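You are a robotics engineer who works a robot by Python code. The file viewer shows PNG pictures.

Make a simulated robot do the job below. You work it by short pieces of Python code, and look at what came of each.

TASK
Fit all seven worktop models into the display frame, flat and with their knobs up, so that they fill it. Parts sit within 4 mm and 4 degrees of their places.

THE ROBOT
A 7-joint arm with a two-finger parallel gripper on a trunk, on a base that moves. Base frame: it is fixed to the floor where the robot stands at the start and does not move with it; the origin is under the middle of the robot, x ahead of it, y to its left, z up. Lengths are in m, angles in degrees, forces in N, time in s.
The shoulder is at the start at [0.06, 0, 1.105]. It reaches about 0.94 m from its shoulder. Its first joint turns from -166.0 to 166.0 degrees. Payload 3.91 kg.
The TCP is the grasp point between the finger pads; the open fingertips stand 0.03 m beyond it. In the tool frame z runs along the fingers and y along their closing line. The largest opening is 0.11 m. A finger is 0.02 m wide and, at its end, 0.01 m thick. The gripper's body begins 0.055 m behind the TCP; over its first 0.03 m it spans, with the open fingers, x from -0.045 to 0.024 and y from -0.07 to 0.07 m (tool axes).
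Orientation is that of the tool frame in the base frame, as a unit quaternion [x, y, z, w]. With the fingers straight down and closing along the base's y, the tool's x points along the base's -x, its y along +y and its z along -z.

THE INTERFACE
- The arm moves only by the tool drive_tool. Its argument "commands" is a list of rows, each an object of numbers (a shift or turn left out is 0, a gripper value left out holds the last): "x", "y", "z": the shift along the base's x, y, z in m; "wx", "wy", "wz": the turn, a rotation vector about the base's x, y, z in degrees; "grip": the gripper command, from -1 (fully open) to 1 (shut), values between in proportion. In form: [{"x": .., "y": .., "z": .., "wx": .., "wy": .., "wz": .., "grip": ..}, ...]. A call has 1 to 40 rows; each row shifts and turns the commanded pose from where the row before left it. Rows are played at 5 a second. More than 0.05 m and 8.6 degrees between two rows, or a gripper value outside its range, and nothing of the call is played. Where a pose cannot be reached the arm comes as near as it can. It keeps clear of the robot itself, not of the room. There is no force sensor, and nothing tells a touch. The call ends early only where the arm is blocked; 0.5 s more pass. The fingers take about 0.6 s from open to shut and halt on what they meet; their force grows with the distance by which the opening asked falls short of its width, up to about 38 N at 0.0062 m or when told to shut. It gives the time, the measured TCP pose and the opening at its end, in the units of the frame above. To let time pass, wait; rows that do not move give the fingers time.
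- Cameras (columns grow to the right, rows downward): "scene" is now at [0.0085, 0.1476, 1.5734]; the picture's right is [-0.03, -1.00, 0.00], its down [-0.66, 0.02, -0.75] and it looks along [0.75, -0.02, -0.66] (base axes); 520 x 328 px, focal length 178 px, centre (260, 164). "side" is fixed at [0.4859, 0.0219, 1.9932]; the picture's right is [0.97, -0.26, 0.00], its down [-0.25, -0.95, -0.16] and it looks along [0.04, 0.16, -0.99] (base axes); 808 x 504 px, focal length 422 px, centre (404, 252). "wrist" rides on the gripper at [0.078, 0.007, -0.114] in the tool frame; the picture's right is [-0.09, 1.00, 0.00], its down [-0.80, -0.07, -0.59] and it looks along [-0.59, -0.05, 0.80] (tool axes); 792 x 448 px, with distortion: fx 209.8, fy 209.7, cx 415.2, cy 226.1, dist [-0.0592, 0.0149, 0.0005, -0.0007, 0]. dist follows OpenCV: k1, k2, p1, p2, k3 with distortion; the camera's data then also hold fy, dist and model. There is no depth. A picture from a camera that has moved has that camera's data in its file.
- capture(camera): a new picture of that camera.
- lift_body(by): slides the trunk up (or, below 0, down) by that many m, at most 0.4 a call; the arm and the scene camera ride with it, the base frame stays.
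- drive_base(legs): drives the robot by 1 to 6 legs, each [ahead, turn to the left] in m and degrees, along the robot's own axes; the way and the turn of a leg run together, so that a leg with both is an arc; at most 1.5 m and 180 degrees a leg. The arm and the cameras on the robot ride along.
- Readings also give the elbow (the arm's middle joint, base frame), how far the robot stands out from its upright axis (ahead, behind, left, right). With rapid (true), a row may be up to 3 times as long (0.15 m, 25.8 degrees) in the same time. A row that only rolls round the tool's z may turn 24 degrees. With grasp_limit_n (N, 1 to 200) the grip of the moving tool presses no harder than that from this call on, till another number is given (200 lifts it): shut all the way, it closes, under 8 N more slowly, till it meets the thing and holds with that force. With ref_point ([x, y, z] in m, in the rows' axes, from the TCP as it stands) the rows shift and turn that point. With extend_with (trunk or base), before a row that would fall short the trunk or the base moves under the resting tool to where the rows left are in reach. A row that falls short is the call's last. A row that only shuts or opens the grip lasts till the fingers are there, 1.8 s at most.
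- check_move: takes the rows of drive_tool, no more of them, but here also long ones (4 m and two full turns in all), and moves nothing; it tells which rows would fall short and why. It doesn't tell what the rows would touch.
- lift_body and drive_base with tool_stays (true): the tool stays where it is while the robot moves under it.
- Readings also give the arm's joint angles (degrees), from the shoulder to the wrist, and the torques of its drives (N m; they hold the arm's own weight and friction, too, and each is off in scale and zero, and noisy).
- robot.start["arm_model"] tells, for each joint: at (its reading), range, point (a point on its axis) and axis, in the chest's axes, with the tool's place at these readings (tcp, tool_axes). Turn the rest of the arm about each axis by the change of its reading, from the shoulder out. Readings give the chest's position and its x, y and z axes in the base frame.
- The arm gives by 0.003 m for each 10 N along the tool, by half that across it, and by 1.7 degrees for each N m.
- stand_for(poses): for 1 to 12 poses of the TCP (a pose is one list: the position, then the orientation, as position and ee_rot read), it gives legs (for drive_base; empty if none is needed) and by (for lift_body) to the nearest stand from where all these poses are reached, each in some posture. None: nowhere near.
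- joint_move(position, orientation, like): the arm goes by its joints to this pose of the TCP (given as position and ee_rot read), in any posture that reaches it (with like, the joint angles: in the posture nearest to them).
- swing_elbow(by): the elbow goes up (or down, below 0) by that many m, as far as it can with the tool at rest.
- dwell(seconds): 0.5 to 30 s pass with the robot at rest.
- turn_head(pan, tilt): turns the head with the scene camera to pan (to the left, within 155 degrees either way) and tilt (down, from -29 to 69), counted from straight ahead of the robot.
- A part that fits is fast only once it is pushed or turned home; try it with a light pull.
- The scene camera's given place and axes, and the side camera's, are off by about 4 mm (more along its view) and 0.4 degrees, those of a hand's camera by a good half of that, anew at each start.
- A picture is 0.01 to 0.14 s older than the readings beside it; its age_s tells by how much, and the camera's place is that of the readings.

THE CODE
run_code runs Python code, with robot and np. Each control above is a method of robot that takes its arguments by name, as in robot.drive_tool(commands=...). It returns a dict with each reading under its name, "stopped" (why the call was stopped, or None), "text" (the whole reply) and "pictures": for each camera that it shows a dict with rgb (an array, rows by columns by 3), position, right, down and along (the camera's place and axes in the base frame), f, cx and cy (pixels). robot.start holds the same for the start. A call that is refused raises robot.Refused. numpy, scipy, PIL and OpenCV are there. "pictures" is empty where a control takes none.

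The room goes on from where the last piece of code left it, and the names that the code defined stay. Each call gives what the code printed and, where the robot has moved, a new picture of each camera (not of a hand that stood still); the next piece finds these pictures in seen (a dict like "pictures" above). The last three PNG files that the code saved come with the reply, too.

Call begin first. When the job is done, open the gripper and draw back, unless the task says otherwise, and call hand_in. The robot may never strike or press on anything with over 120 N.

Request:
begin()

```text
The code runs in /workdir/runs/start0.
time_s: 0.0
position: [0.3516, -0.1817, 1.1619]
ee_rot: [0.0, 1.0, -0.001, -0.001]
opening: 0.1097
joint angles: [25.7, -3.6, -5.8, 119.8, -0.5, 63.9, -31.3]
joint torques: [-0.19, -9.12, -0.3, -5.74, -0.04, 0.04, 0.08]
elbow: [0.0688, -0.0101, 1.4866]
trunk travel left (down, up): [-0.55, 0.06]
robot x, y, heading: [0.0019, -0.0, -0.2]
stands out: [0.408, 0.25, 0.258, 0.258]
chest position: [0.0001, -0.0, 1.1051]
chest axes: [[1.0, 0.0, 0.0], [0.0, 1.0, 0.0], [0.0, 0.0, 1.0]]
head pan, tilt: [-1.7, 41.4]
at 0 s; pictures: scene, wrist, side
```

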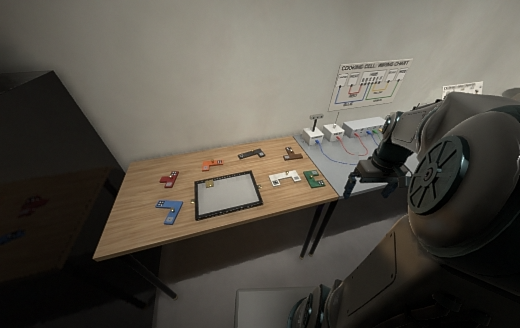

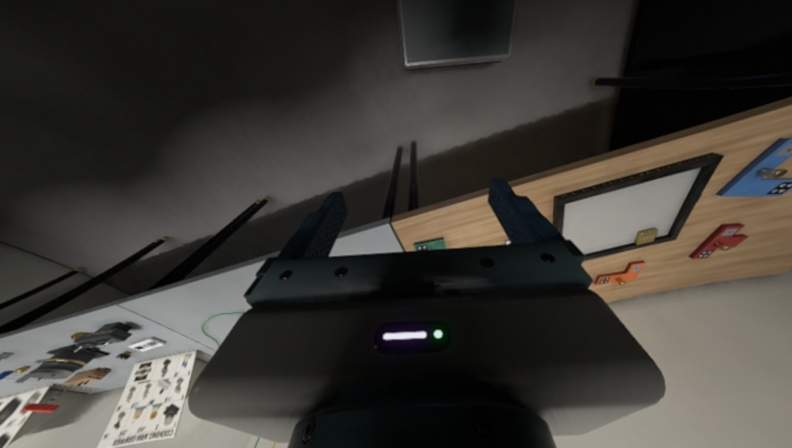

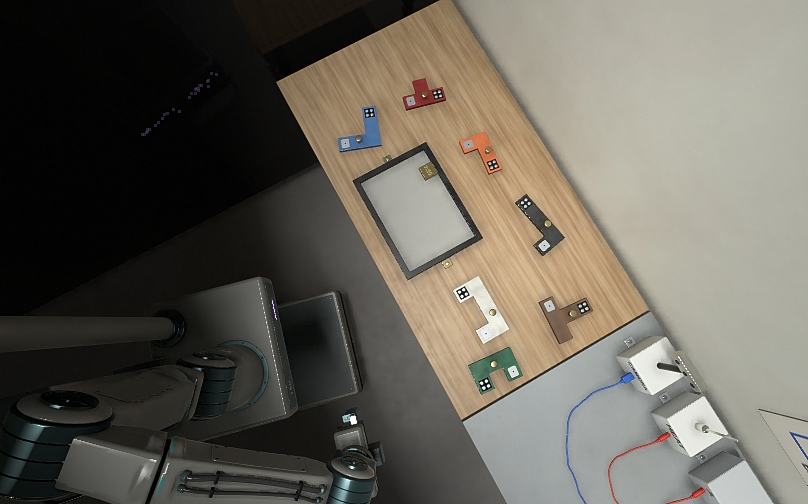

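```python
import cv2, json
from PIL import Image
print(robot.start.keys())
print(robot.start['text'])
print(robot.start['arm_model'])
for k,p in robot.start['pictures'].items():
    print(k,{a:b for a,b in p.items() if a!='rgb'})
def zoom(p,box,s,name):
    im = p['rgb'] if isinstance(p,dict) else p
    x0,y0,x1,y1=box
    c=cv2.resize(im[y0:y1,x0:x1],None,fx=s,fy=s,interpolation=cv2.INTER_CUBIC)
    Image.fromarray(c).save(name)
P0=robot.start['pictures']
zoom(P0['side'],(320,60,620,410),4,'a.png')
zoom(P0['scene'],(130,130,350,240),6,'b.png')
```

```text
dict_keys(['stopped', 'text', 'time_s', 'position', 'ee_rot', 'opening', 'joint angles', 'joint torques', 'elbow', 'trunk travel left (down, up)', 'robot x, y, heading', 'stands out', 'chest position', 'chest axes', 'head pan, tilt', 'pictures', 'arm_model'])
time_s: 0.0
position: [0.3516, -0.1817, 1.1619]
ee_rot: [0.0, 1.0, -0.001, -0.001]
opening: 0.1097
joint angles: [25.7, -3.6, -5.8, 119.8, -0.5, 63.9, -31.3]
joint torques: [-0.19, -9.12, -0.3, -5.74, -0.04, 0.04, 0.08]
elbow: [0.0688, -0.0101, 1.4866]
trunk travel left (down, up): [-0.55, 0.06]
robot x, y, heading: [0.0019, -0.0, -0.2]
stands out: [0.408, 0.25, 0.258, 0.258]
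chest position: [0.0001, -0.0, 1.1051]
chest axes: [[1.0, 0.0, 0.0], [0.0, 1.0, 0.0], [0.0, 0.0, 1.0]]
head pan, tilt: [-1.7, 41.4]
{'at': [25.69, -3.65, -5.79, 119.83, -0.54, 63.88, -31.27], 'range': [[-164.0, 164.0], [-84.0, 118.0], [-147.0, 147.0], [2.0, 147.0], [-164.0, 164.0], [-115.0, 115.0], [-172.0, 172.0]], 'point': [[0.06, 0.0, -0.1599], [0.06, 0.0, 0.0001], [0.0534, 0.0031, 0.1138], [0.0704, -0.0093, 0.3817], [0.1704, -0.0703, 0.3661], [0.3528, -0.1812, 0.2611], [0.3527, -0.1813, 0.1911]], 'axis': [[0.0, 0.0, -1.0], [0.4334, 0.9012, 0.0], [-0.0574, 0.0276, 0.998], [0.522, 0.8529, 0.0065], [0.7668, -0.4659, -0.4416], [0.5184, 0.8551, -0.002], [-0.0024, -0.0009, -1.0]], 'slides': [False, False, False, False, False, False, False], 'tcp': [0.3524, -0.1814, 0.0561], 'tool_axes': [[-1.0, -0.0008, 0.0024], [-0.0008, 1.0, -0.0009], [-0.0024, -0.0009, -1.0]]}
scene {'position': array([0.0085, 0.1476, 1.5734]), 'right': array([-0.0292, -0.9996,  0.    ]), 'down': array([-0.6609,  0.0193, -0.7502]), 'along': array([ 0.7499, -0.0219, -0.6612]), 'f': 178.5, 'cx': 260.0, 'cy': 164.0, 'age_s': 0.032}
wrist {'position': array([ 0.274 , -0.1745,  1.2752]), 'right': array([ 0.0868,  0.9962, -0.001 ]), 'down': array([ 0.8019, -0.0692,  0.5936]), 'along': array([ 0.5912, -0.0523, -0.8048]), 'f': 209.8, 'cx': 415.2, 'cy': 226.1, 'fy': 209.7, 'dist': array([-0.0592,  0.0149,  0.0005, -0.0007,  0.    ]), 'model': 'radial', 'age_s': 0.024}
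side {'position': array([0.4859, 0.0219, 1.9932]), 'right': array([ 0.9668, -0.2556,  0.    ]), 'down': array([-0.2522, -0.9539, -0.1627]), 'along': array([ 0.0416,  0.1573, -0.9867]), 'f': 421.6, 'cx': 404.0, 'cy': 252.0, 'age_s': 0.026}
at 0 s; pictures: a.png, b.png
```

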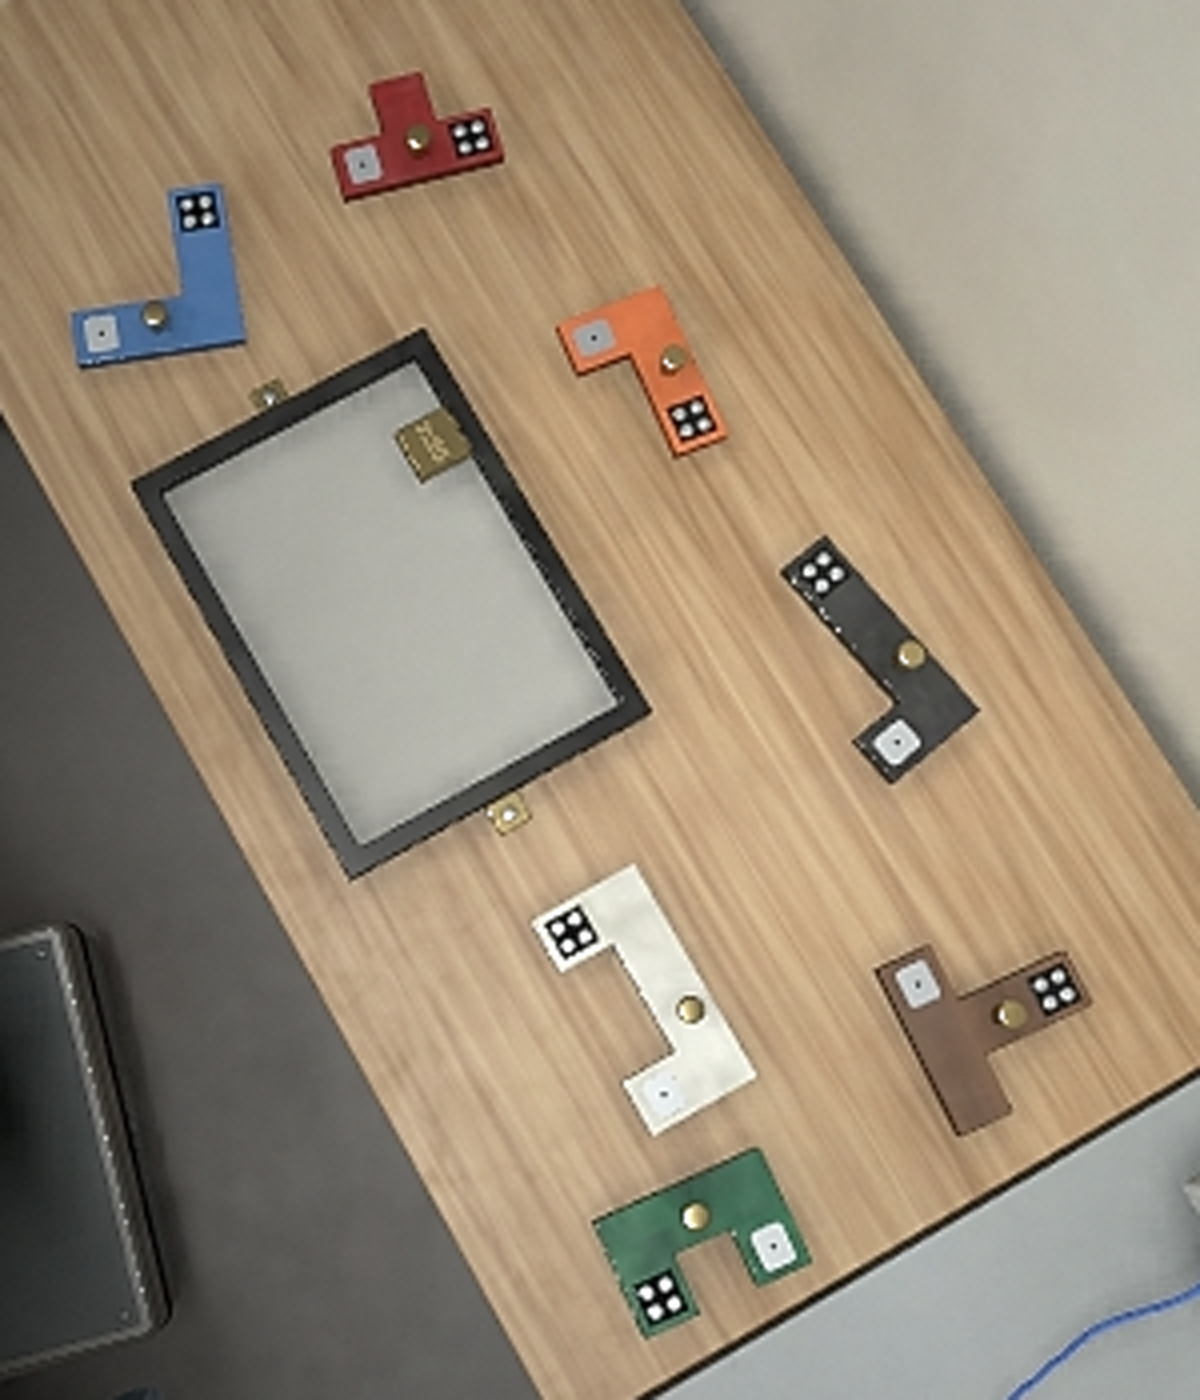

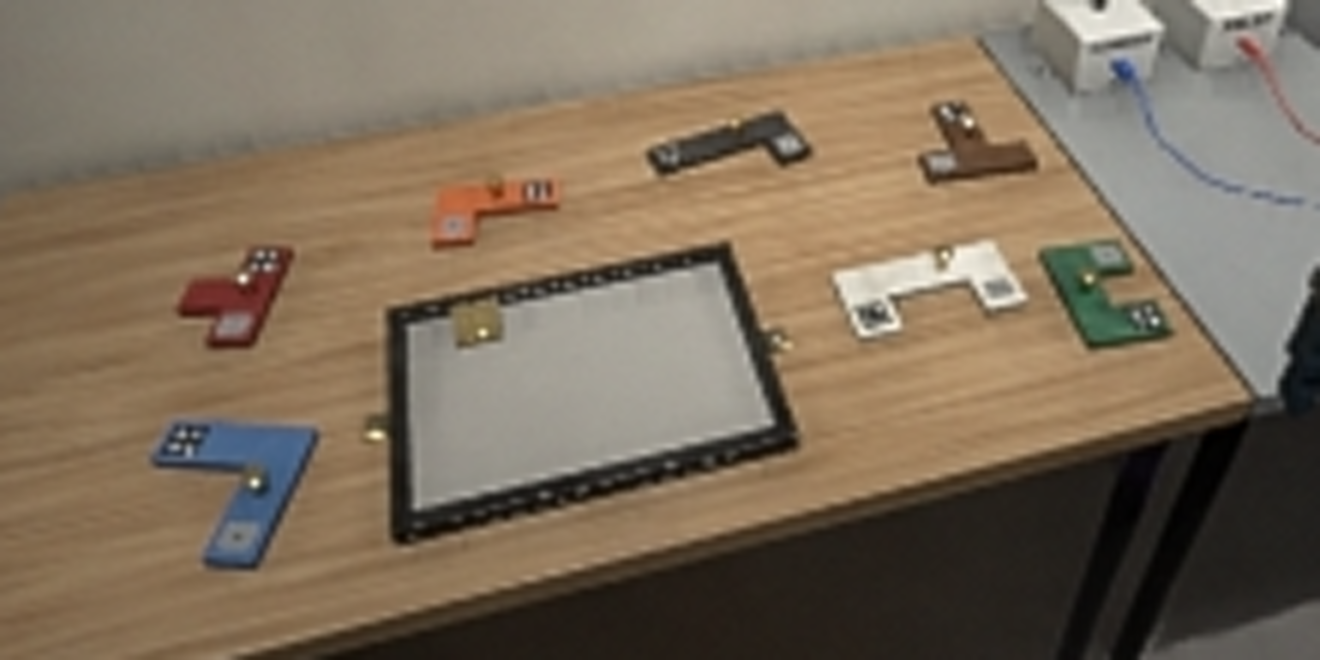

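```python
def ray(p,u,v):
    u=np.asarray(u,float);v=np.asarray(v,float)
    if 'dist' in p:
        K=np.array([[p['f'],0,p['cx']],[0,p['fy'],p['cy']],[0,0,1]])
        xy=cv2.undistortPointsIter(np.stack([u.ravel(),v.ravel()],1).reshape(-1,1,2),K,np.array(p['dist']),None,None,(3,50,1e-9)).reshape(-1,2)
        x=xy[:,0].reshape(u.shape);y=xy[:,1].reshape(u.shape)
    else:
        x=(u-p['cx'])/p['f'];y=(v-p['cy'])/p['f']
    d=x[...,None]*p['right']+y[...,None]*p['down']+p['along']
    return d/np.linalg.norm(d,axis=-1,keepdims=True)
def proj(p,X):
    X=np.asarray(X,float)-p['position']
    z=X@p['along'];x=X@p['right']/z;y=X@p['down']/z
    if 'dist' in p:
        k1,k2,p1,p2,k3=p['dist'];r2=x*x+y*y
        g=1+k1*r2+k2*r2*r2+k3*r2**3
        x,y=x*g+2*p1*x*y+p2*(r2+2*x*x),y*g+p1*(r2+2*y*y)+2*p2*x*y
        return np.stack([p['cx']+p['f']*x,p['cy']+p['fy']*y],-1)
    return np.stack([p['cx']+p['f']*x,p['cy']+p['f']*y],-1)
def onz(p,u,v,z):
    d=ray(p,u,v);t=(z-p['position'][2])/d[...,2]
    return p['position']+t[...,None]*d
def tri(obs):
    A=np.zeros((3,3));b=np.zeros(3)
    for p,u,v in obs:
        d=ray(p,u,v);M=np.eye(3)-np.outer(d,d);A+=M;b+=M@p['position']
    X=np.linalg.solve(A,b)
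    return X,[np.round(proj(p,X)-[u,v],1) for p,u,v in obs]
pairs={'f1':((133,485),(395,540)),'f2':((424,329),(388,310)),'f3':((650,710),(728,243)),'f4':((351,880),(800,438)),'bluesink':((101,333),(237,537)),'orsink':((594,338),(455,226)),'grsink':((773,1246),(1107,255)),'whsink':((663,1094),(998,287))}
for k,(a,b) in pairs.items():
    print(k,tri([(P0['side'],320+a[0]/4,60+a[1]/4),(P0['scene'],130+b[0]/6,130+b[1]/6)]))
```

```text
f1 (array([0.44789315, 0.42599415, 0.86279214]), [array([0.6, 2. ]), array([-1.3, -0.2])])
f2 (array([0.67321741, 0.48278242, 0.87159163]), [array([0.5, 1.6]), array([-0.9, -0.2])])
f3 (array([0.7476255 , 0.1797924 , 0.87495645]), [array([0.2, 1.7]), array([-0.8, -0.2])])
f4 (array([0.52265315, 0.12075639, 0.87359378]), [array([0.1, 1.5]), array([-0.8, -0.2])])
bluesink (array([0.45289176, 0.54202914, 0.86362351]), [array([0.6, 1.5]), array([-1.1, -0.1])])
orsink (array([0.78798831, 0.44713218, 0.86719894]), [array([0.4, 1.7]), array([-0.9, -0.2])])
grsink (array([ 0.72418897, -0.17683877,  0.87144554]), [array([-0. ,  1.7]), array([-0.8, -0.1])])
whsink (array([ 0.68295194, -0.06617805,  0.87415397]), [array([0. , 1.5]), array([-0.7, -0.1])])
at 0 s; pictures: none, as the robot has not moved
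```

```python
def rect(p,c,ang,w,h,res,z,interp=cv2.INTER_CUBIC):
    # plan view: image up = direction ang (deg), right = ang-90
    a=np.radians(ang);up=np.array([np.cos(a),np.sin(a)]);rt=np.array([np.sin(a),-np.cos(a)])
    W=int(round(w/res));H=int(round(h/res))
    uu,vv=np.meshgrid((np.arange(W)-W/2)*res,(np.arange(H)-H/2)*res)
    XY=np.array(c[:2])+uu[...,None]*rt-vv[...,None]*up
    X=np.concatenate([XY,np.full((H,W,1),z)],-1)
    uv=proj(p,X).astype(np.float32)
    return cv2.remap(p['rgb'],uv[...,0],uv[...,1],interp)
im=rect(P0['side'],(0.68,0.22),14,1.1,0.6,0.0007,0.868)
Image.fromarray(im).save('a.png')
for k,a in {'f1':(133,485),'f2':(424,329),'f3':(650,710),'f4':(351,880),'blue':(155,315),'red':(417,140),'or':(673,360),'black':(910,655),'brown':(1010,1015),'white':(690,1010),'green':(695,1216)}.items():
    print(k,onz(P0['side'],320+a[0]/4-.375,60+a[1]/4-.375,0.87 if k[0]=='f' else 0.89))
```

```text
f1 [0.44715279 0.43080656 0.87      ]
f2 [0.67274233 0.48982614 0.87      ]
f3 [0.74885185 0.1863125  0.87      ]
f4 [0.52285449 0.12635285 0.87      ]
blue [0.49168522 0.53912328 0.89      ]
red [0.70192282 0.61917724 0.89      ]
or [0.82969771 0.41566417 0.89      ]
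black [0.92341679 0.17488191 0.89      ]
brown [ 0.91218935 -0.06926281  0.89      ]
white [ 0.71280843 -0.01323529  0.89      ]
green [ 0.6784963  -0.13819947  0.89      ]
at 0 s; pictures: a.png
```

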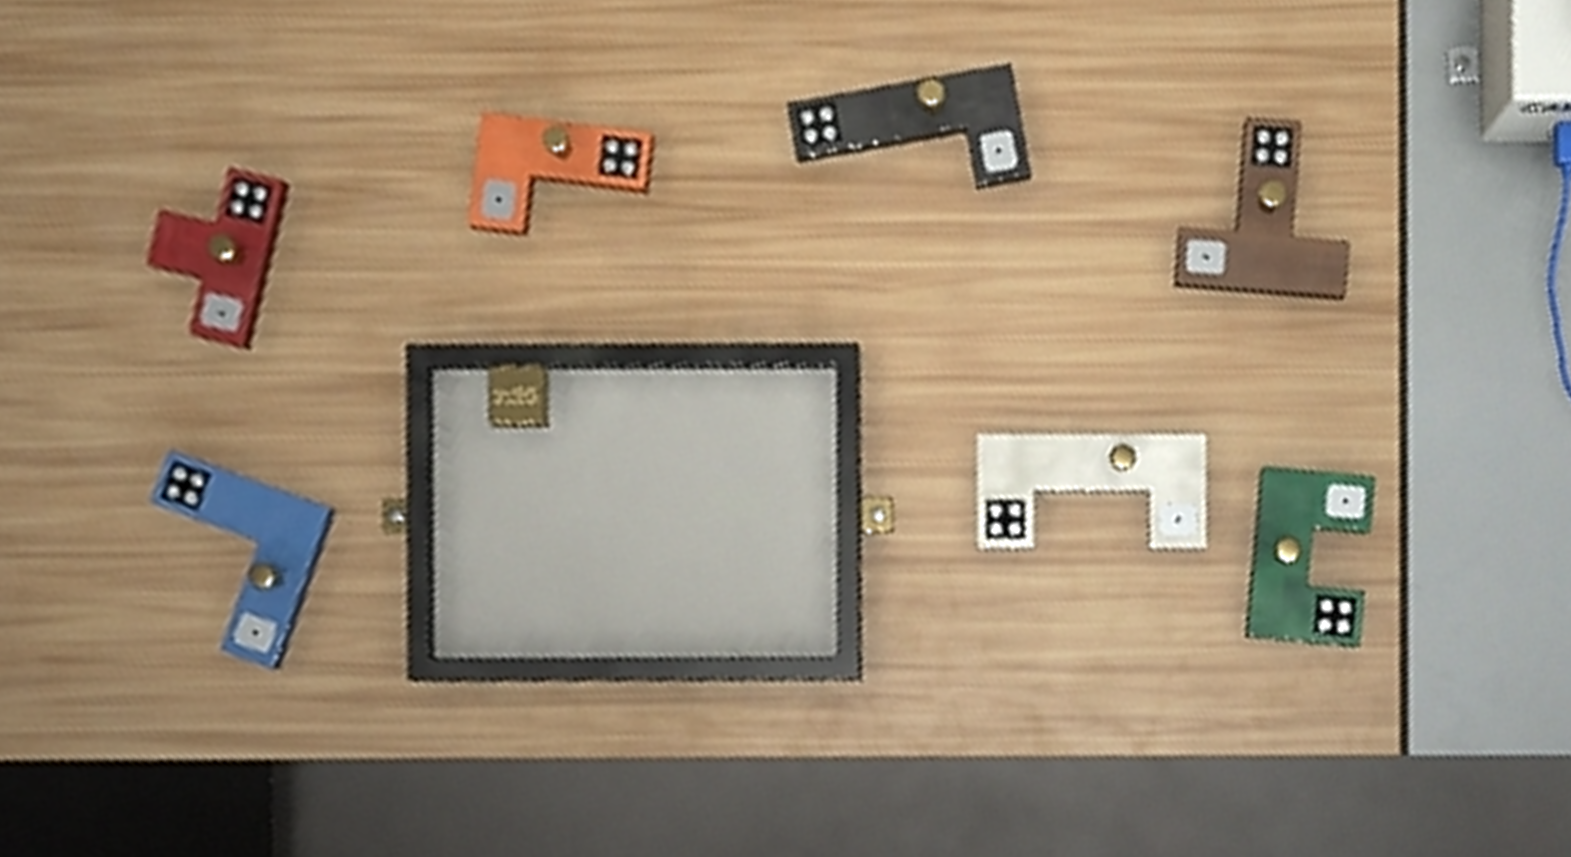

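```python
PIECES={'blue':[(0,0),(0,1),(0,2),(1,2),(2,2)],'red':[(0,1),(1,0),(1,1),(2,1)],'orange':[(0,0),(0,1),(0,2),(1,0)],
'black':[(0,0),(0,1),(0,2),(0,3),(1,3)],'brown':[(0,1),(1,1),(2,0),(2,1),(2,2)],'white':[(0,0),(0,1),(0,2),(0,3),(1,0),(1,3)],'green':[(0,0),(0,1),(1,0),(2,0),(2,1)]}
def rotc(c,k):
    r,cc=c
    for _ in range(k): r,cc=-cc,r   # ccw 90 seen from above
    return r,cc
sols=[]
def solve(free,left,cur):
    if not left: sols.append(dict(cur));return
    t=min(free)
    for n in left:
        for k in range(4):
            cs=[rotc(c,k) for c in PIECES[n]];m=min(cs)
            off=(t[0]-m[0],t[1]-m[1])
            pl={(a+off[0],b+off[1]) for a,b in cs}
            if pl<=free:
                cur[n]=(k,off,pl);solve(free-pl,[x for x in left if x!=n],cur);del cur[n]
solve({(r,c) for r in range(5) for c in range(7)}-{(0,1)},list(PIECES),{})
print(len(sols))
L={'blue':'B','red':'R','orange':'O','black':'K','brown':'N','white':'W','green':'G'}
for s in sols:
    g=[['#']*7 for _ in range(5)]
    for n,(k,o,pl) in s.items():
        for r,c in pl:g[r][c]=L[n]
    print('\n'.join(' '.join(r) for r in g));print({n:v[:2] for n,v in s.items()})
```

```text
1
O # N N N R K
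O G G N R R K
O O G N B R K
W G G W B K K
W W W W B B B
{'orange': (1, (2, 0)), 'brown': (2, (2, 4)), 'red': (0, (0, 4)), 'black': (3, (0, 6)), 'green': (2, (3, 2)), 'blue': (2, (4, 6)), 'white': (2, (4, 3))}
at 0 s; pictures: none, as the robot has not moved
```

```python
from scipy.spatial.transform import Rotation as Rot
SOL=sols[0]
S=P0['side']
for z in (0.8,0.85,0.9,0.95): print(z,proj(S,[0.06,0,z]),onz(S,271,280,z),onz(S,297,410,z))
print('plate',tri([(S,340,292),(P0['scene'],236,289)]))
print('table corners',onz(S,276,80,0.86),onz(S,461,420,0.86),onz(S,650,311,0.86))
R0=Rot.from_quat([0,1,0,0])
def Rz(psi): return Rot.from_euler('z',psi,degrees=True)*R0
kn={'blue':(0.4917,0.539),'red':(0.702,0.619),'orange':(0.830,0.416),'black':(0.923,0.175),'brown':(0.912,-0.069),'white':(0.713,-0.013),'green':(0.678,-0.138)}
poses=[[x,y,0.90]+list(Rz(14).as_quat()) for x,y in kn.values()]+[[0.5,0.3,0.9]+list(Rz(14).as_quat())]
print(robot.stand_for(poses=poses)['text'])
zoom(S,(0,250,420,504),3,'a.png')
```

```text
0.8 [255.8916954  369.57721625] [0.15079987 0.23073078 0.8       ] [ 0.14618288 -0.13221219  0.8       ]
0.85 [249.29004696 371.71932413] [0.16484195 0.22197991 0.85      ] [ 0.16041842 -0.12575425  0.85      ]
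0.9 [242.07243085 374.06130166] [0.17888402 0.21322904 0.9       ] [ 0.17465397 -0.11929632  0.9       ]
0.95 [234.14841897 376.63249102] [0.1929261  0.20447817 0.95      ] [ 0.18888952 -0.11283838  0.95      ]
plate (array([0.2852928 , 0.22667239, 0.44088551]), [array([ -2.8, -10.8]), array([ 7.7, -0.1])])
table corners [0.30239142 0.79031369 0.86      ] [ 0.56329084 -0.25545735  0.86      ] [ 1.12624339 -0.11879416  0.86      ]
legs: [[0.0, 9.5], [0.4562, 0.0], [0.0, -9.5]]
by: -0.2
at 0 s; pictures: scene, wrist, side, a.png
```

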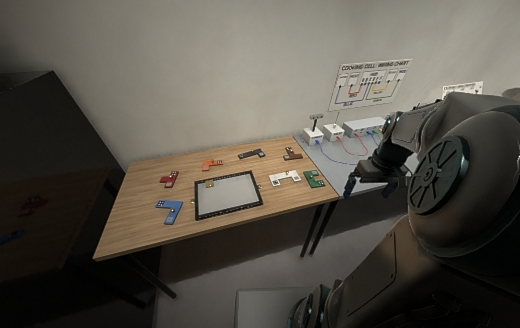

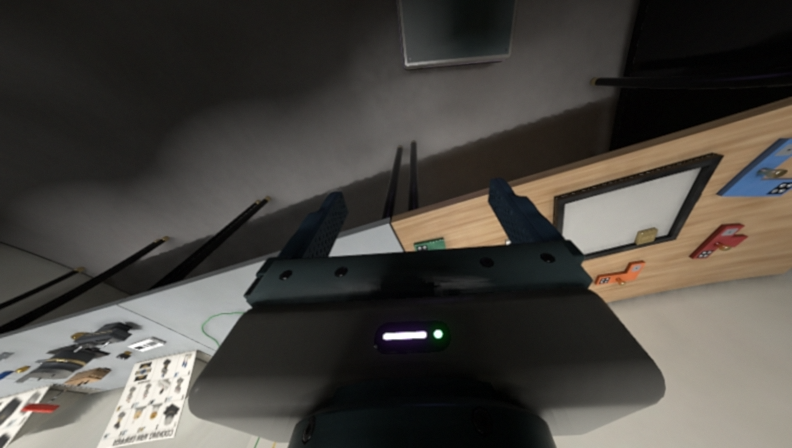

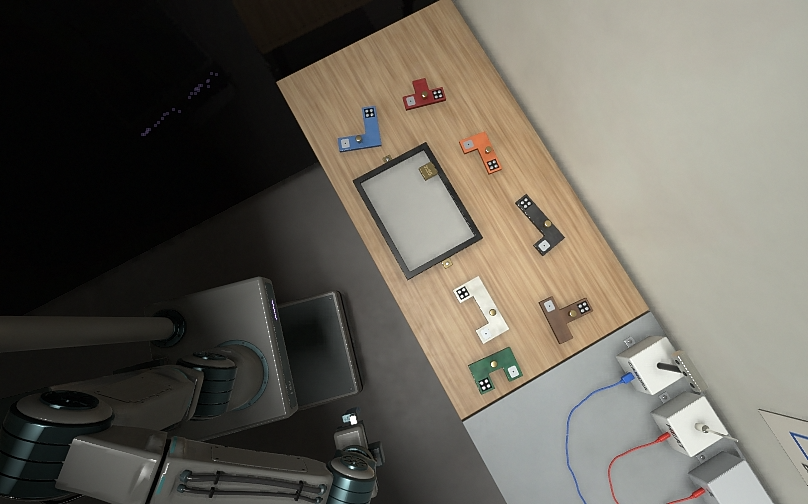

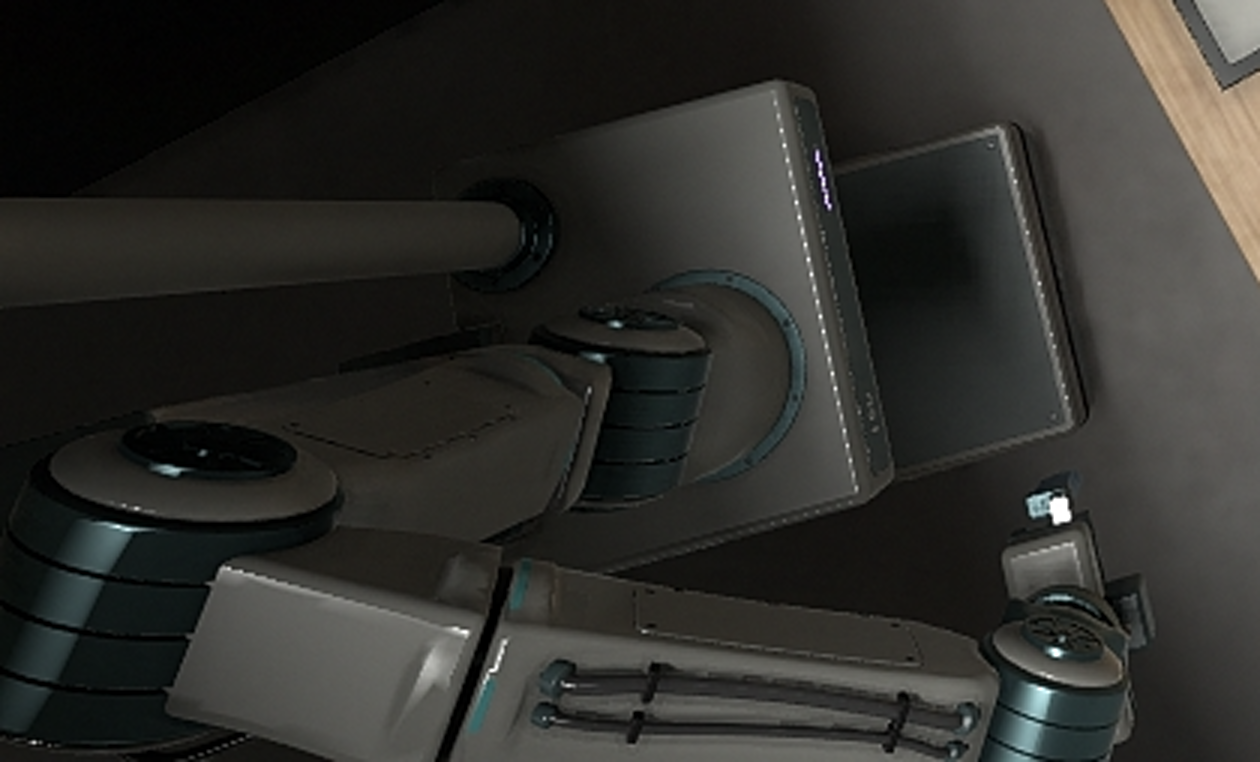

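```python
pos=np.array(robot.start['position'])
for r in (0.55,0.6,0.65,0.68,0.70,0.72):
  for z in (0.91,1.0):
    t=np.array([0.06+r,0,z]);d=t-pos
    o=robot.check_move(commands=[{'x':d[0],'y':d[1],'z':d[2]}])
    print(r,z,o['text'][:300].replace('\n',' | '))
print(o.keys())
```

```text
0.55 0.91 every row is in reach
0.55 1.0 every row is in reach
0.6 0.91 every row is in reach
0.6 1.0 every row is in reach
0.65 0.91 every row is in reach
0.65 1.0 every row is in reach
0.68 0.91 every row is in reach
0.68 1.0 every row is in reach
0.7 0.91 every row is in reach
0.7 1.0 every row is in reach
0.72 0.91 every row is in reach
0.72 1.0 every row is in reach
dict_keys(['stopped', 'text', 'every row is in reach', 'pictures'])
at 0 s; pictures: scene, wrist, side
```

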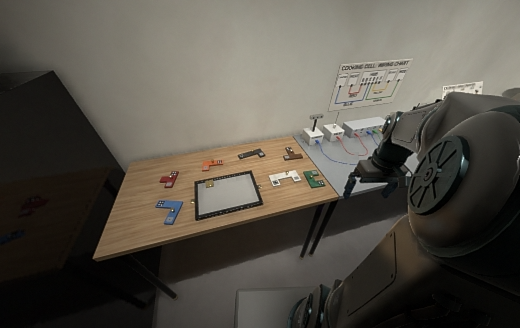

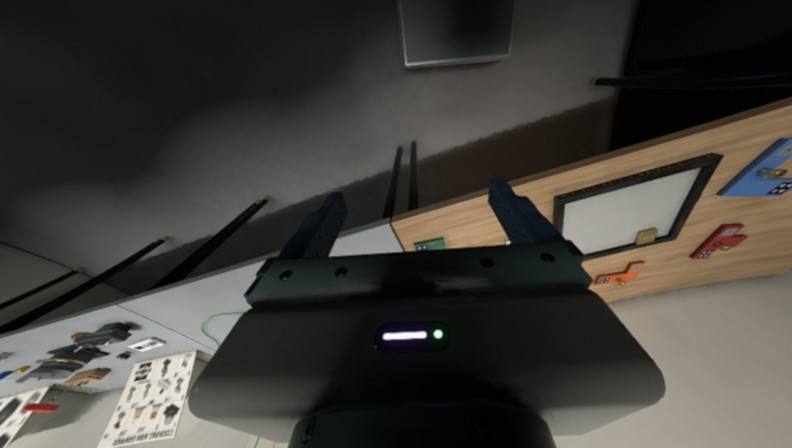

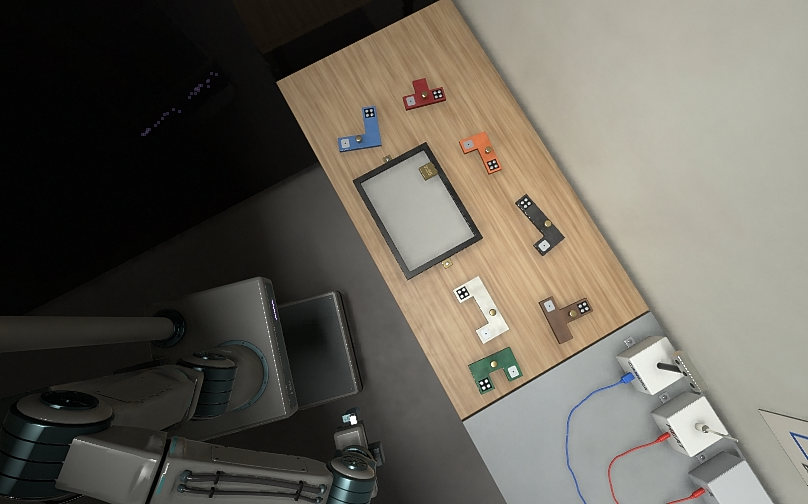

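```python
o=robot.drive_base(legs=[[0,24.0],[0.232,0],[0,-9.9]])
print(o['text'])
```

```text
time_s: 3.9
position: [0.6009, 0.0022, 1.1611]
ee_rot: [-0.12, 0.993, -0.001, -0.001]
opening: 0.1097
joint angles: [25.7, -3.6, -5.8, 119.8, -0.5, 63.9, -31.2]
joint torques: [-0.13, -8.61, -0.32, -5.37, -0.08, 0.04, 0.12]
elbow: [0.2835, 0.1051, 1.4869]
trunk travel left (down, up): [-0.55, 0.06]
robot x, y, heading: [0.2121, 0.0957, 13.5]
stands out: [0.408, 0.258, 0.258, 0.258]
chest position: [0.2156, 0.0951, 1.105]
chest axes: [[0.9715, 0.237, -0.0001], [-0.237, 0.9715, 0.0], [0.0001, 0.0, 1.0]]
head pan, tilt: [-1.7, 41.4]
at 4 s; pictures: scene, wrist, side
```

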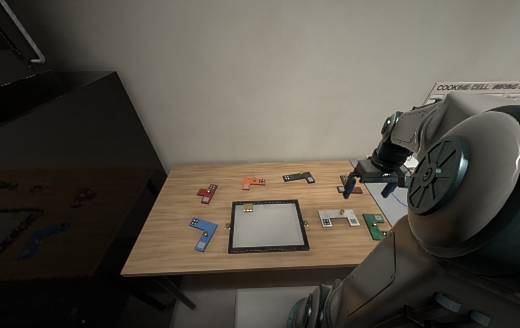

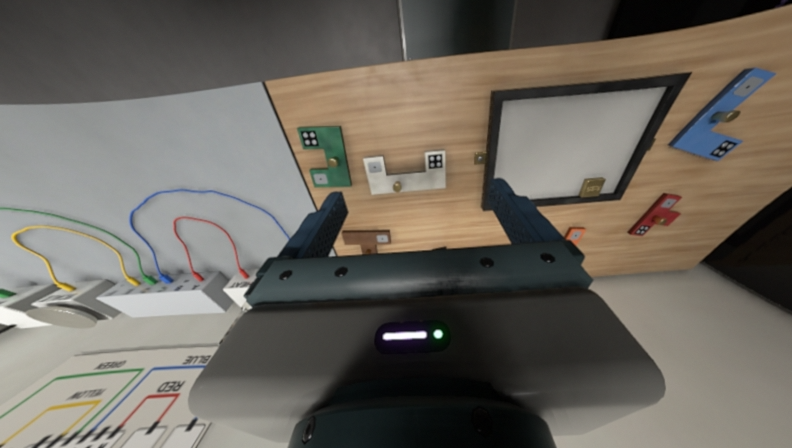

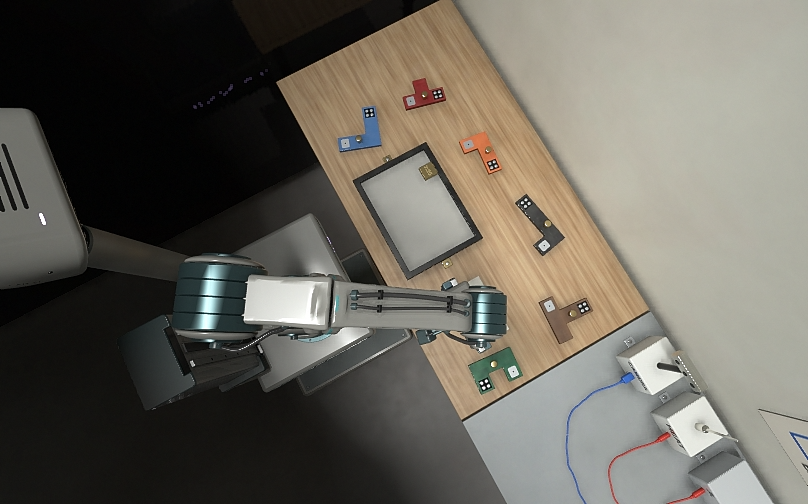

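```python
ST={'o':o}
def cur():
    o=ST['o'];return np.array(o['position']),Rot.from_quat(o['ee_rot'])
def yaw_of(R):
    M=(R*R0.inv()).as_matrix();return np.degrees(np.arctan2(M[1,0]-M[0,1],M[0,0]+M[1,1]))
def wrap(a): return (a+180)%360-180
def drive(rows,**kw):
    o=robot.drive_tool(commands=rows,**kw);ST['o']=o
    if o['stopped']: print('STOPPED',o['stopped'])
    return o
def status():
    p,R=cur();o=ST['o']
    tz=R.as_matrix()[:,2]
    print('t',o['time_s'],'p',p,'yaw %.2f'%yaw_of(R),'tilt',np.round(np.degrees(tz[:2]),2),'open',o['opening'],'q',o['joint angles'],'chestz',o['chest position'][2])
def mkrows(dp,rv,step=0.03,astep=7.0,grip=None,nmin=1):
    n=int(max(nmin,np.ceil(np.linalg.norm(dp)/step),np.ceil(np.linalg.norm(rv)/astep)))
    r={'x':dp[0]/n,'y':dp[1]/n,'z':dp[2]/n,'wx':rv[0]/n,'wy':rv[1]/n,'wz':rv[2]/n}
    r={k:float(v) for k,v in r.items()}
    if grip is not None:r['grip']=float(grip)
    return [dict(r) for _ in range(n)]
def goto(t,psi,step=0.03,astep=7.0,grip=None,fix=True,**kw):
    # psi is absolute, unwrapped relative to 14 deg (joint 7 decides the way round)
    p,R=cur();o=ST['o'];q=o['joint angles']
    y=yaw_of(R);yun=13.7-q[0]+q[2]-q[6];y=y+360*np.round((yun-y)/360)
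    d=psi-y
    tilt=(Rz(y)*R.inv()).as_rotvec(degrees=True)
    rows=mkrows(np.array(t)-p,np.array([0,0,d]),step,astep,grip)
    if fix:
        rows[0]['wx']+=float(tilt[0]);rows[0]['wy']+=float(tilt[1])
    for i in range(0,len(rows),40):
        o=drive(rows[i:i+40],**kw)
        if o['stopped']:break
    return o
o=goto([0.66,0.32,1.08],14)
status();print(o['text']);print(o['pictures'].keys())
```

```text
t 6.9 p [0.6594 0.3217 1.0802] yaw 13.78 tilt [-0.21 -0.14] open 0.1097 q [-2.1, 15.8, 15.3, 110.9, -5.2, 54.1, 19.9] chestz 1.105
time_s: 6.9
position: [0.6594, 0.3217, 1.0802]
ee_rot: [-0.12, 0.993, -0.001, -0.002]
opening: 0.1097
joint angles: [-2.1, 15.8, 15.3, 110.9, -5.2, 54.1, 19.9]
joint torques: [0.39, -15.74, 0.6, -4.97, 0.14, -0.02, 0.11]
elbow: [0.4027, 0.159, 1.4618]
joints allow a turn about the tool's z of: [160.0, -240.0]
trunk travel left (down, up): [-0.55, 0.06]
robot x, y, heading: [0.2121, 0.0957, 13.5]
stands out: [0.541, 0.258, 0.258, 0.258]
chest position: [0.2155, 0.0952, 1.105]
chest axes: [[0.9714, 0.2375, 0.0], [-0.2375, 0.9714, -0.0001], [0.0, 0.0001, 1.0]]
head pan, tilt: [-1.7, 41.4]
dict_keys([])
at 7 s; pictures: scene, wrist, side
```

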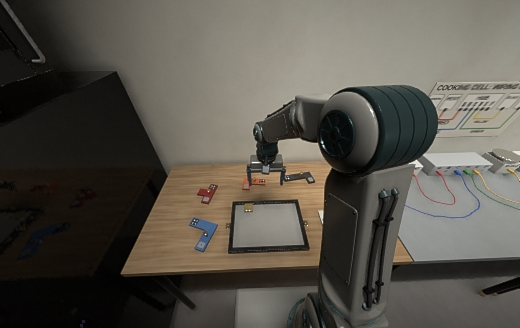

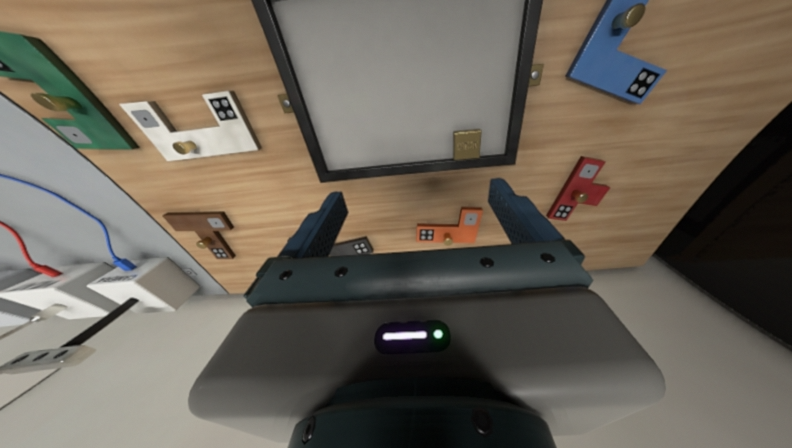

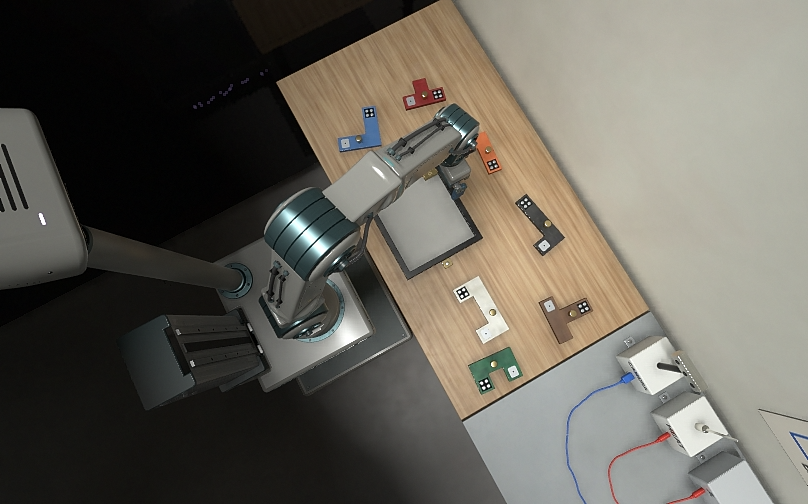

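```python
VIEWS=[]
def snap(tag=''):
    o=robot.capture(camera='wrist');p=o['pictures']['wrist']
    if 'position' in o: ST['o']=o
    p=dict(p);p['tcp'],p['R']=cur();p['tag']=tag;p['q']=ST['o']['joint angles'];p['opening']=ST['o']['opening']
    VIEWS.append(p);return p
p=snap('first');print(p['tcp'],p['position'],p['age_s'])
FC=np.array([0.598,0.308])
for psi,z in [(14,1.0),(59,1.0),(104,1.02),(149,1.02),(190,1.0)]:
    goto([FC[0],FC[1],z],psi,astep=8);robot.dwell(seconds=0.5);status();p=snap('cal');print(p['tcp'])
def sheet(ims,name,cols=2):
    ims=list(ims)
    while len(ims)%cols: ims.append(np.zeros_like(ims[0]))
    Image.fromarray(np.vstack([np.hstack(ims[i:i+cols]) for i in range(0,len(ims),cols)])).save(name)
sheet([v['rgb'] for v in VIEWS],'a.png')
```

```text
[0.6594 0.3217 1.0802] [0.5824 0.3103 1.1935] 0.022
t 8.3 p [0.5986 0.3069 1.0008] yaw 14.36 tilt [0.45 0.06] open 0.1097 q [-4.3, 15.9, 15.0, 127.4, -7.1, 37.1, 23.7] chestz 1.105
[0.5986 0.3069 1.0008]
t 10.4 p [0.5968 0.3075 0.9981] yaw 58.82 tilt [-0.14 -0.21] open 0.1097 q [3.3, 17.1, 23.8, 127.2, -11.3, 37.9, -16.6] chestz 1.105
[0.5968 0.3075 0.9981]
t 12.4 p [0.597  0.3085 1.0205] yaw 104.38 tilt [-0.16 -0.02] open 0.1097 q [12.5, 15.8, 34.1, 125.8, -13.1, 42.0, -60.2] chestz 1.105
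[0.597  0.3085 1.0205]
t 14.5 p [0.5998 0.3076 1.0196] yaw 148.68 tilt [ 0.08 -0.14] open 0.1097 q [21.8, 18.2, 45.2, 125.8, -19.2, 42.9, -98.7] chestz 1.105
[0.5998 0.3076 1.0196]
t 16.6 p [0.5974 0.31   0.9999] yaw -170.02 tilt [-0.22 -0.13] open 0.1097 q [27.1, 23.8, 52.7, 126.8, -28.6, 42.1, -130.9] chestz 1.105
[0.5974 0.31   0.9999]
at 17 s; pictures: scene, wrist, side, a.png
```

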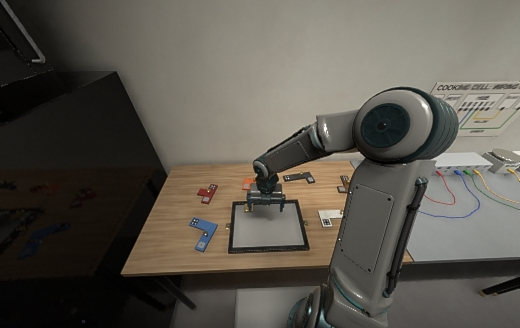

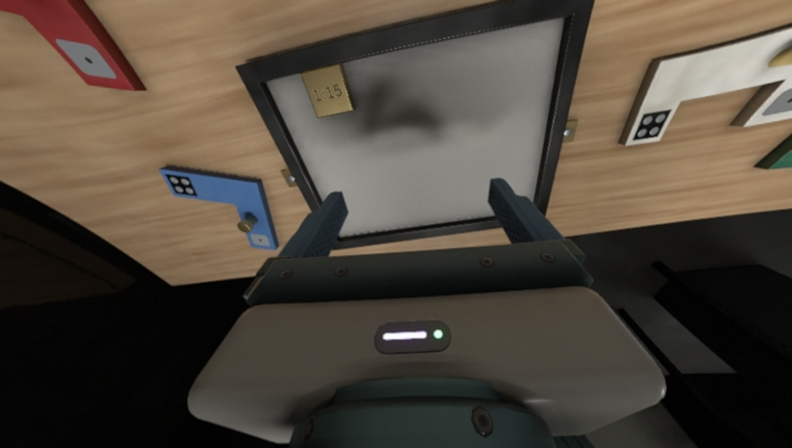

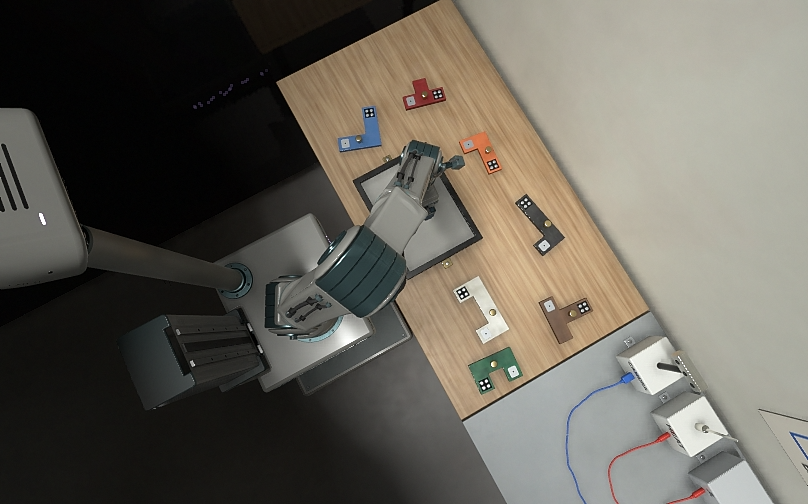

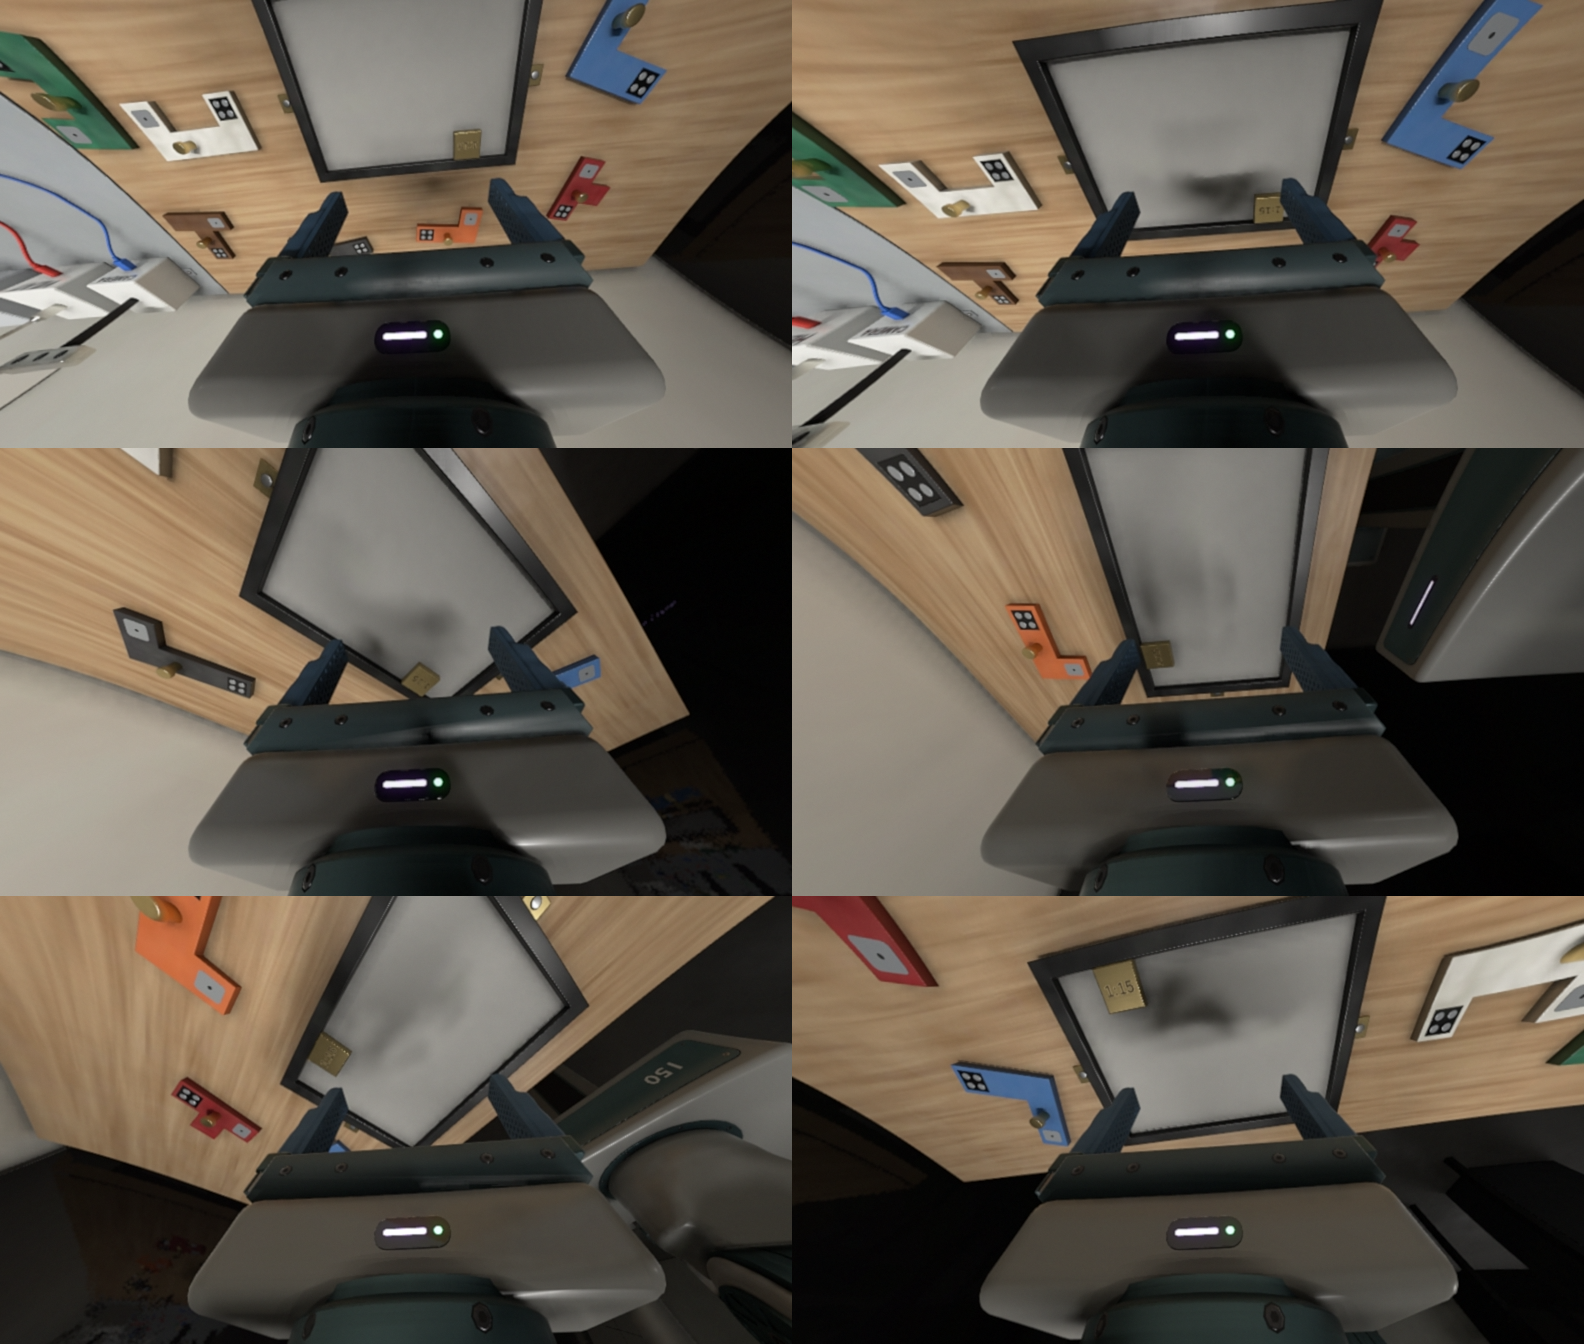

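```python
for psi,z in [(104,0.97),(14,0.97),(-31,1.0),(-76,1.02),(-120,1.0)]:
    goto([FC[0],FC[1],z],psi,astep=8);robot.dwell(seconds=0.5);status();p=snap('cal')
for i in range(4):
    drive([{'x':0.0}]);status()
sheet([rect(v,FC,14,0.40,0.32,0.0008,0.872) for v in VIEWS],'a.png',3)
```

```text
t 19.6 p [0.5996 0.3069 0.9712] yaw 104.22 tilt [0.16 0.02] open 0.1097 q [7.2, 21.4, 28.3, 128.4, -18.2, 33.7, -55.6] chestz 1.105
t 22.8 p [0.5966 0.3079 0.9689] yaw 13.78 tilt [ 0.25 -0.2 ] open 0.1097 q [-12.4, 19.5, 6.3, 128.4, -4.3, 32.2, 22.0] chestz 1.105
t 24.8 p [0.6003 0.307  1.0011] yaw -31.32 tilt [-0.24  0.42] open 0.1097 q [-20.1, 15.7, -3.1, 126.9, 2.1, 37.4, 60.4] chestz 1.105
t 26.9 p [0.5967 0.3078 1.0173] yaw -75.78 tilt [-0.16 -0.02] open 0.1097 q [-28.3, 13.6, -11.6, 126.3, 4.4, 40.5, 103.1] chestz 1.105
t 29.0 p [0.5986 0.3089 1.0015] yaw -120.16 tilt [-0.13 -0.47] open 0.1097 q [-35.5, 16.6, -19.7, 126.7, 8.4, 38.2, 143.8] chestz 1.105
t 29.7 p [0.5986 0.3089 1.0016] yaw -120.00 tilt [-0.03 -0.41] open 0.1097 q [-35.4, 16.6, -19.6, 126.7, 8.4, 38.2, 143.7] chestz 1.105
t 30.0 p [0.5986 0.3089 1.0016] yaw -120.00 tilt [-0.03 -0.41] open 0.1097 q [-35.4, 16.6, -19.6, 126.7, 8.4, 38.2, 143.7] chestz 1.105
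t 30.3 p [0.5986 0.3089 1.0016] yaw -120.00 tilt [-0.03 -0.41] open 0.1097 q [-35.4, 16.6, -19.6, 126.7, 8.4, 38.2, 143.7] chestz 1.105
t 30.6 p [0.5986 0.3089 1.0016] yaw -120.00 tilt [-0.03 -0.41] open 0.1097 q [-35.4, 16.6, -19.6, 126.7, 8.4, 38.2, 143.7] chestz 1.105
at 31 s; pictures: scene, wrist, side, a.png
```

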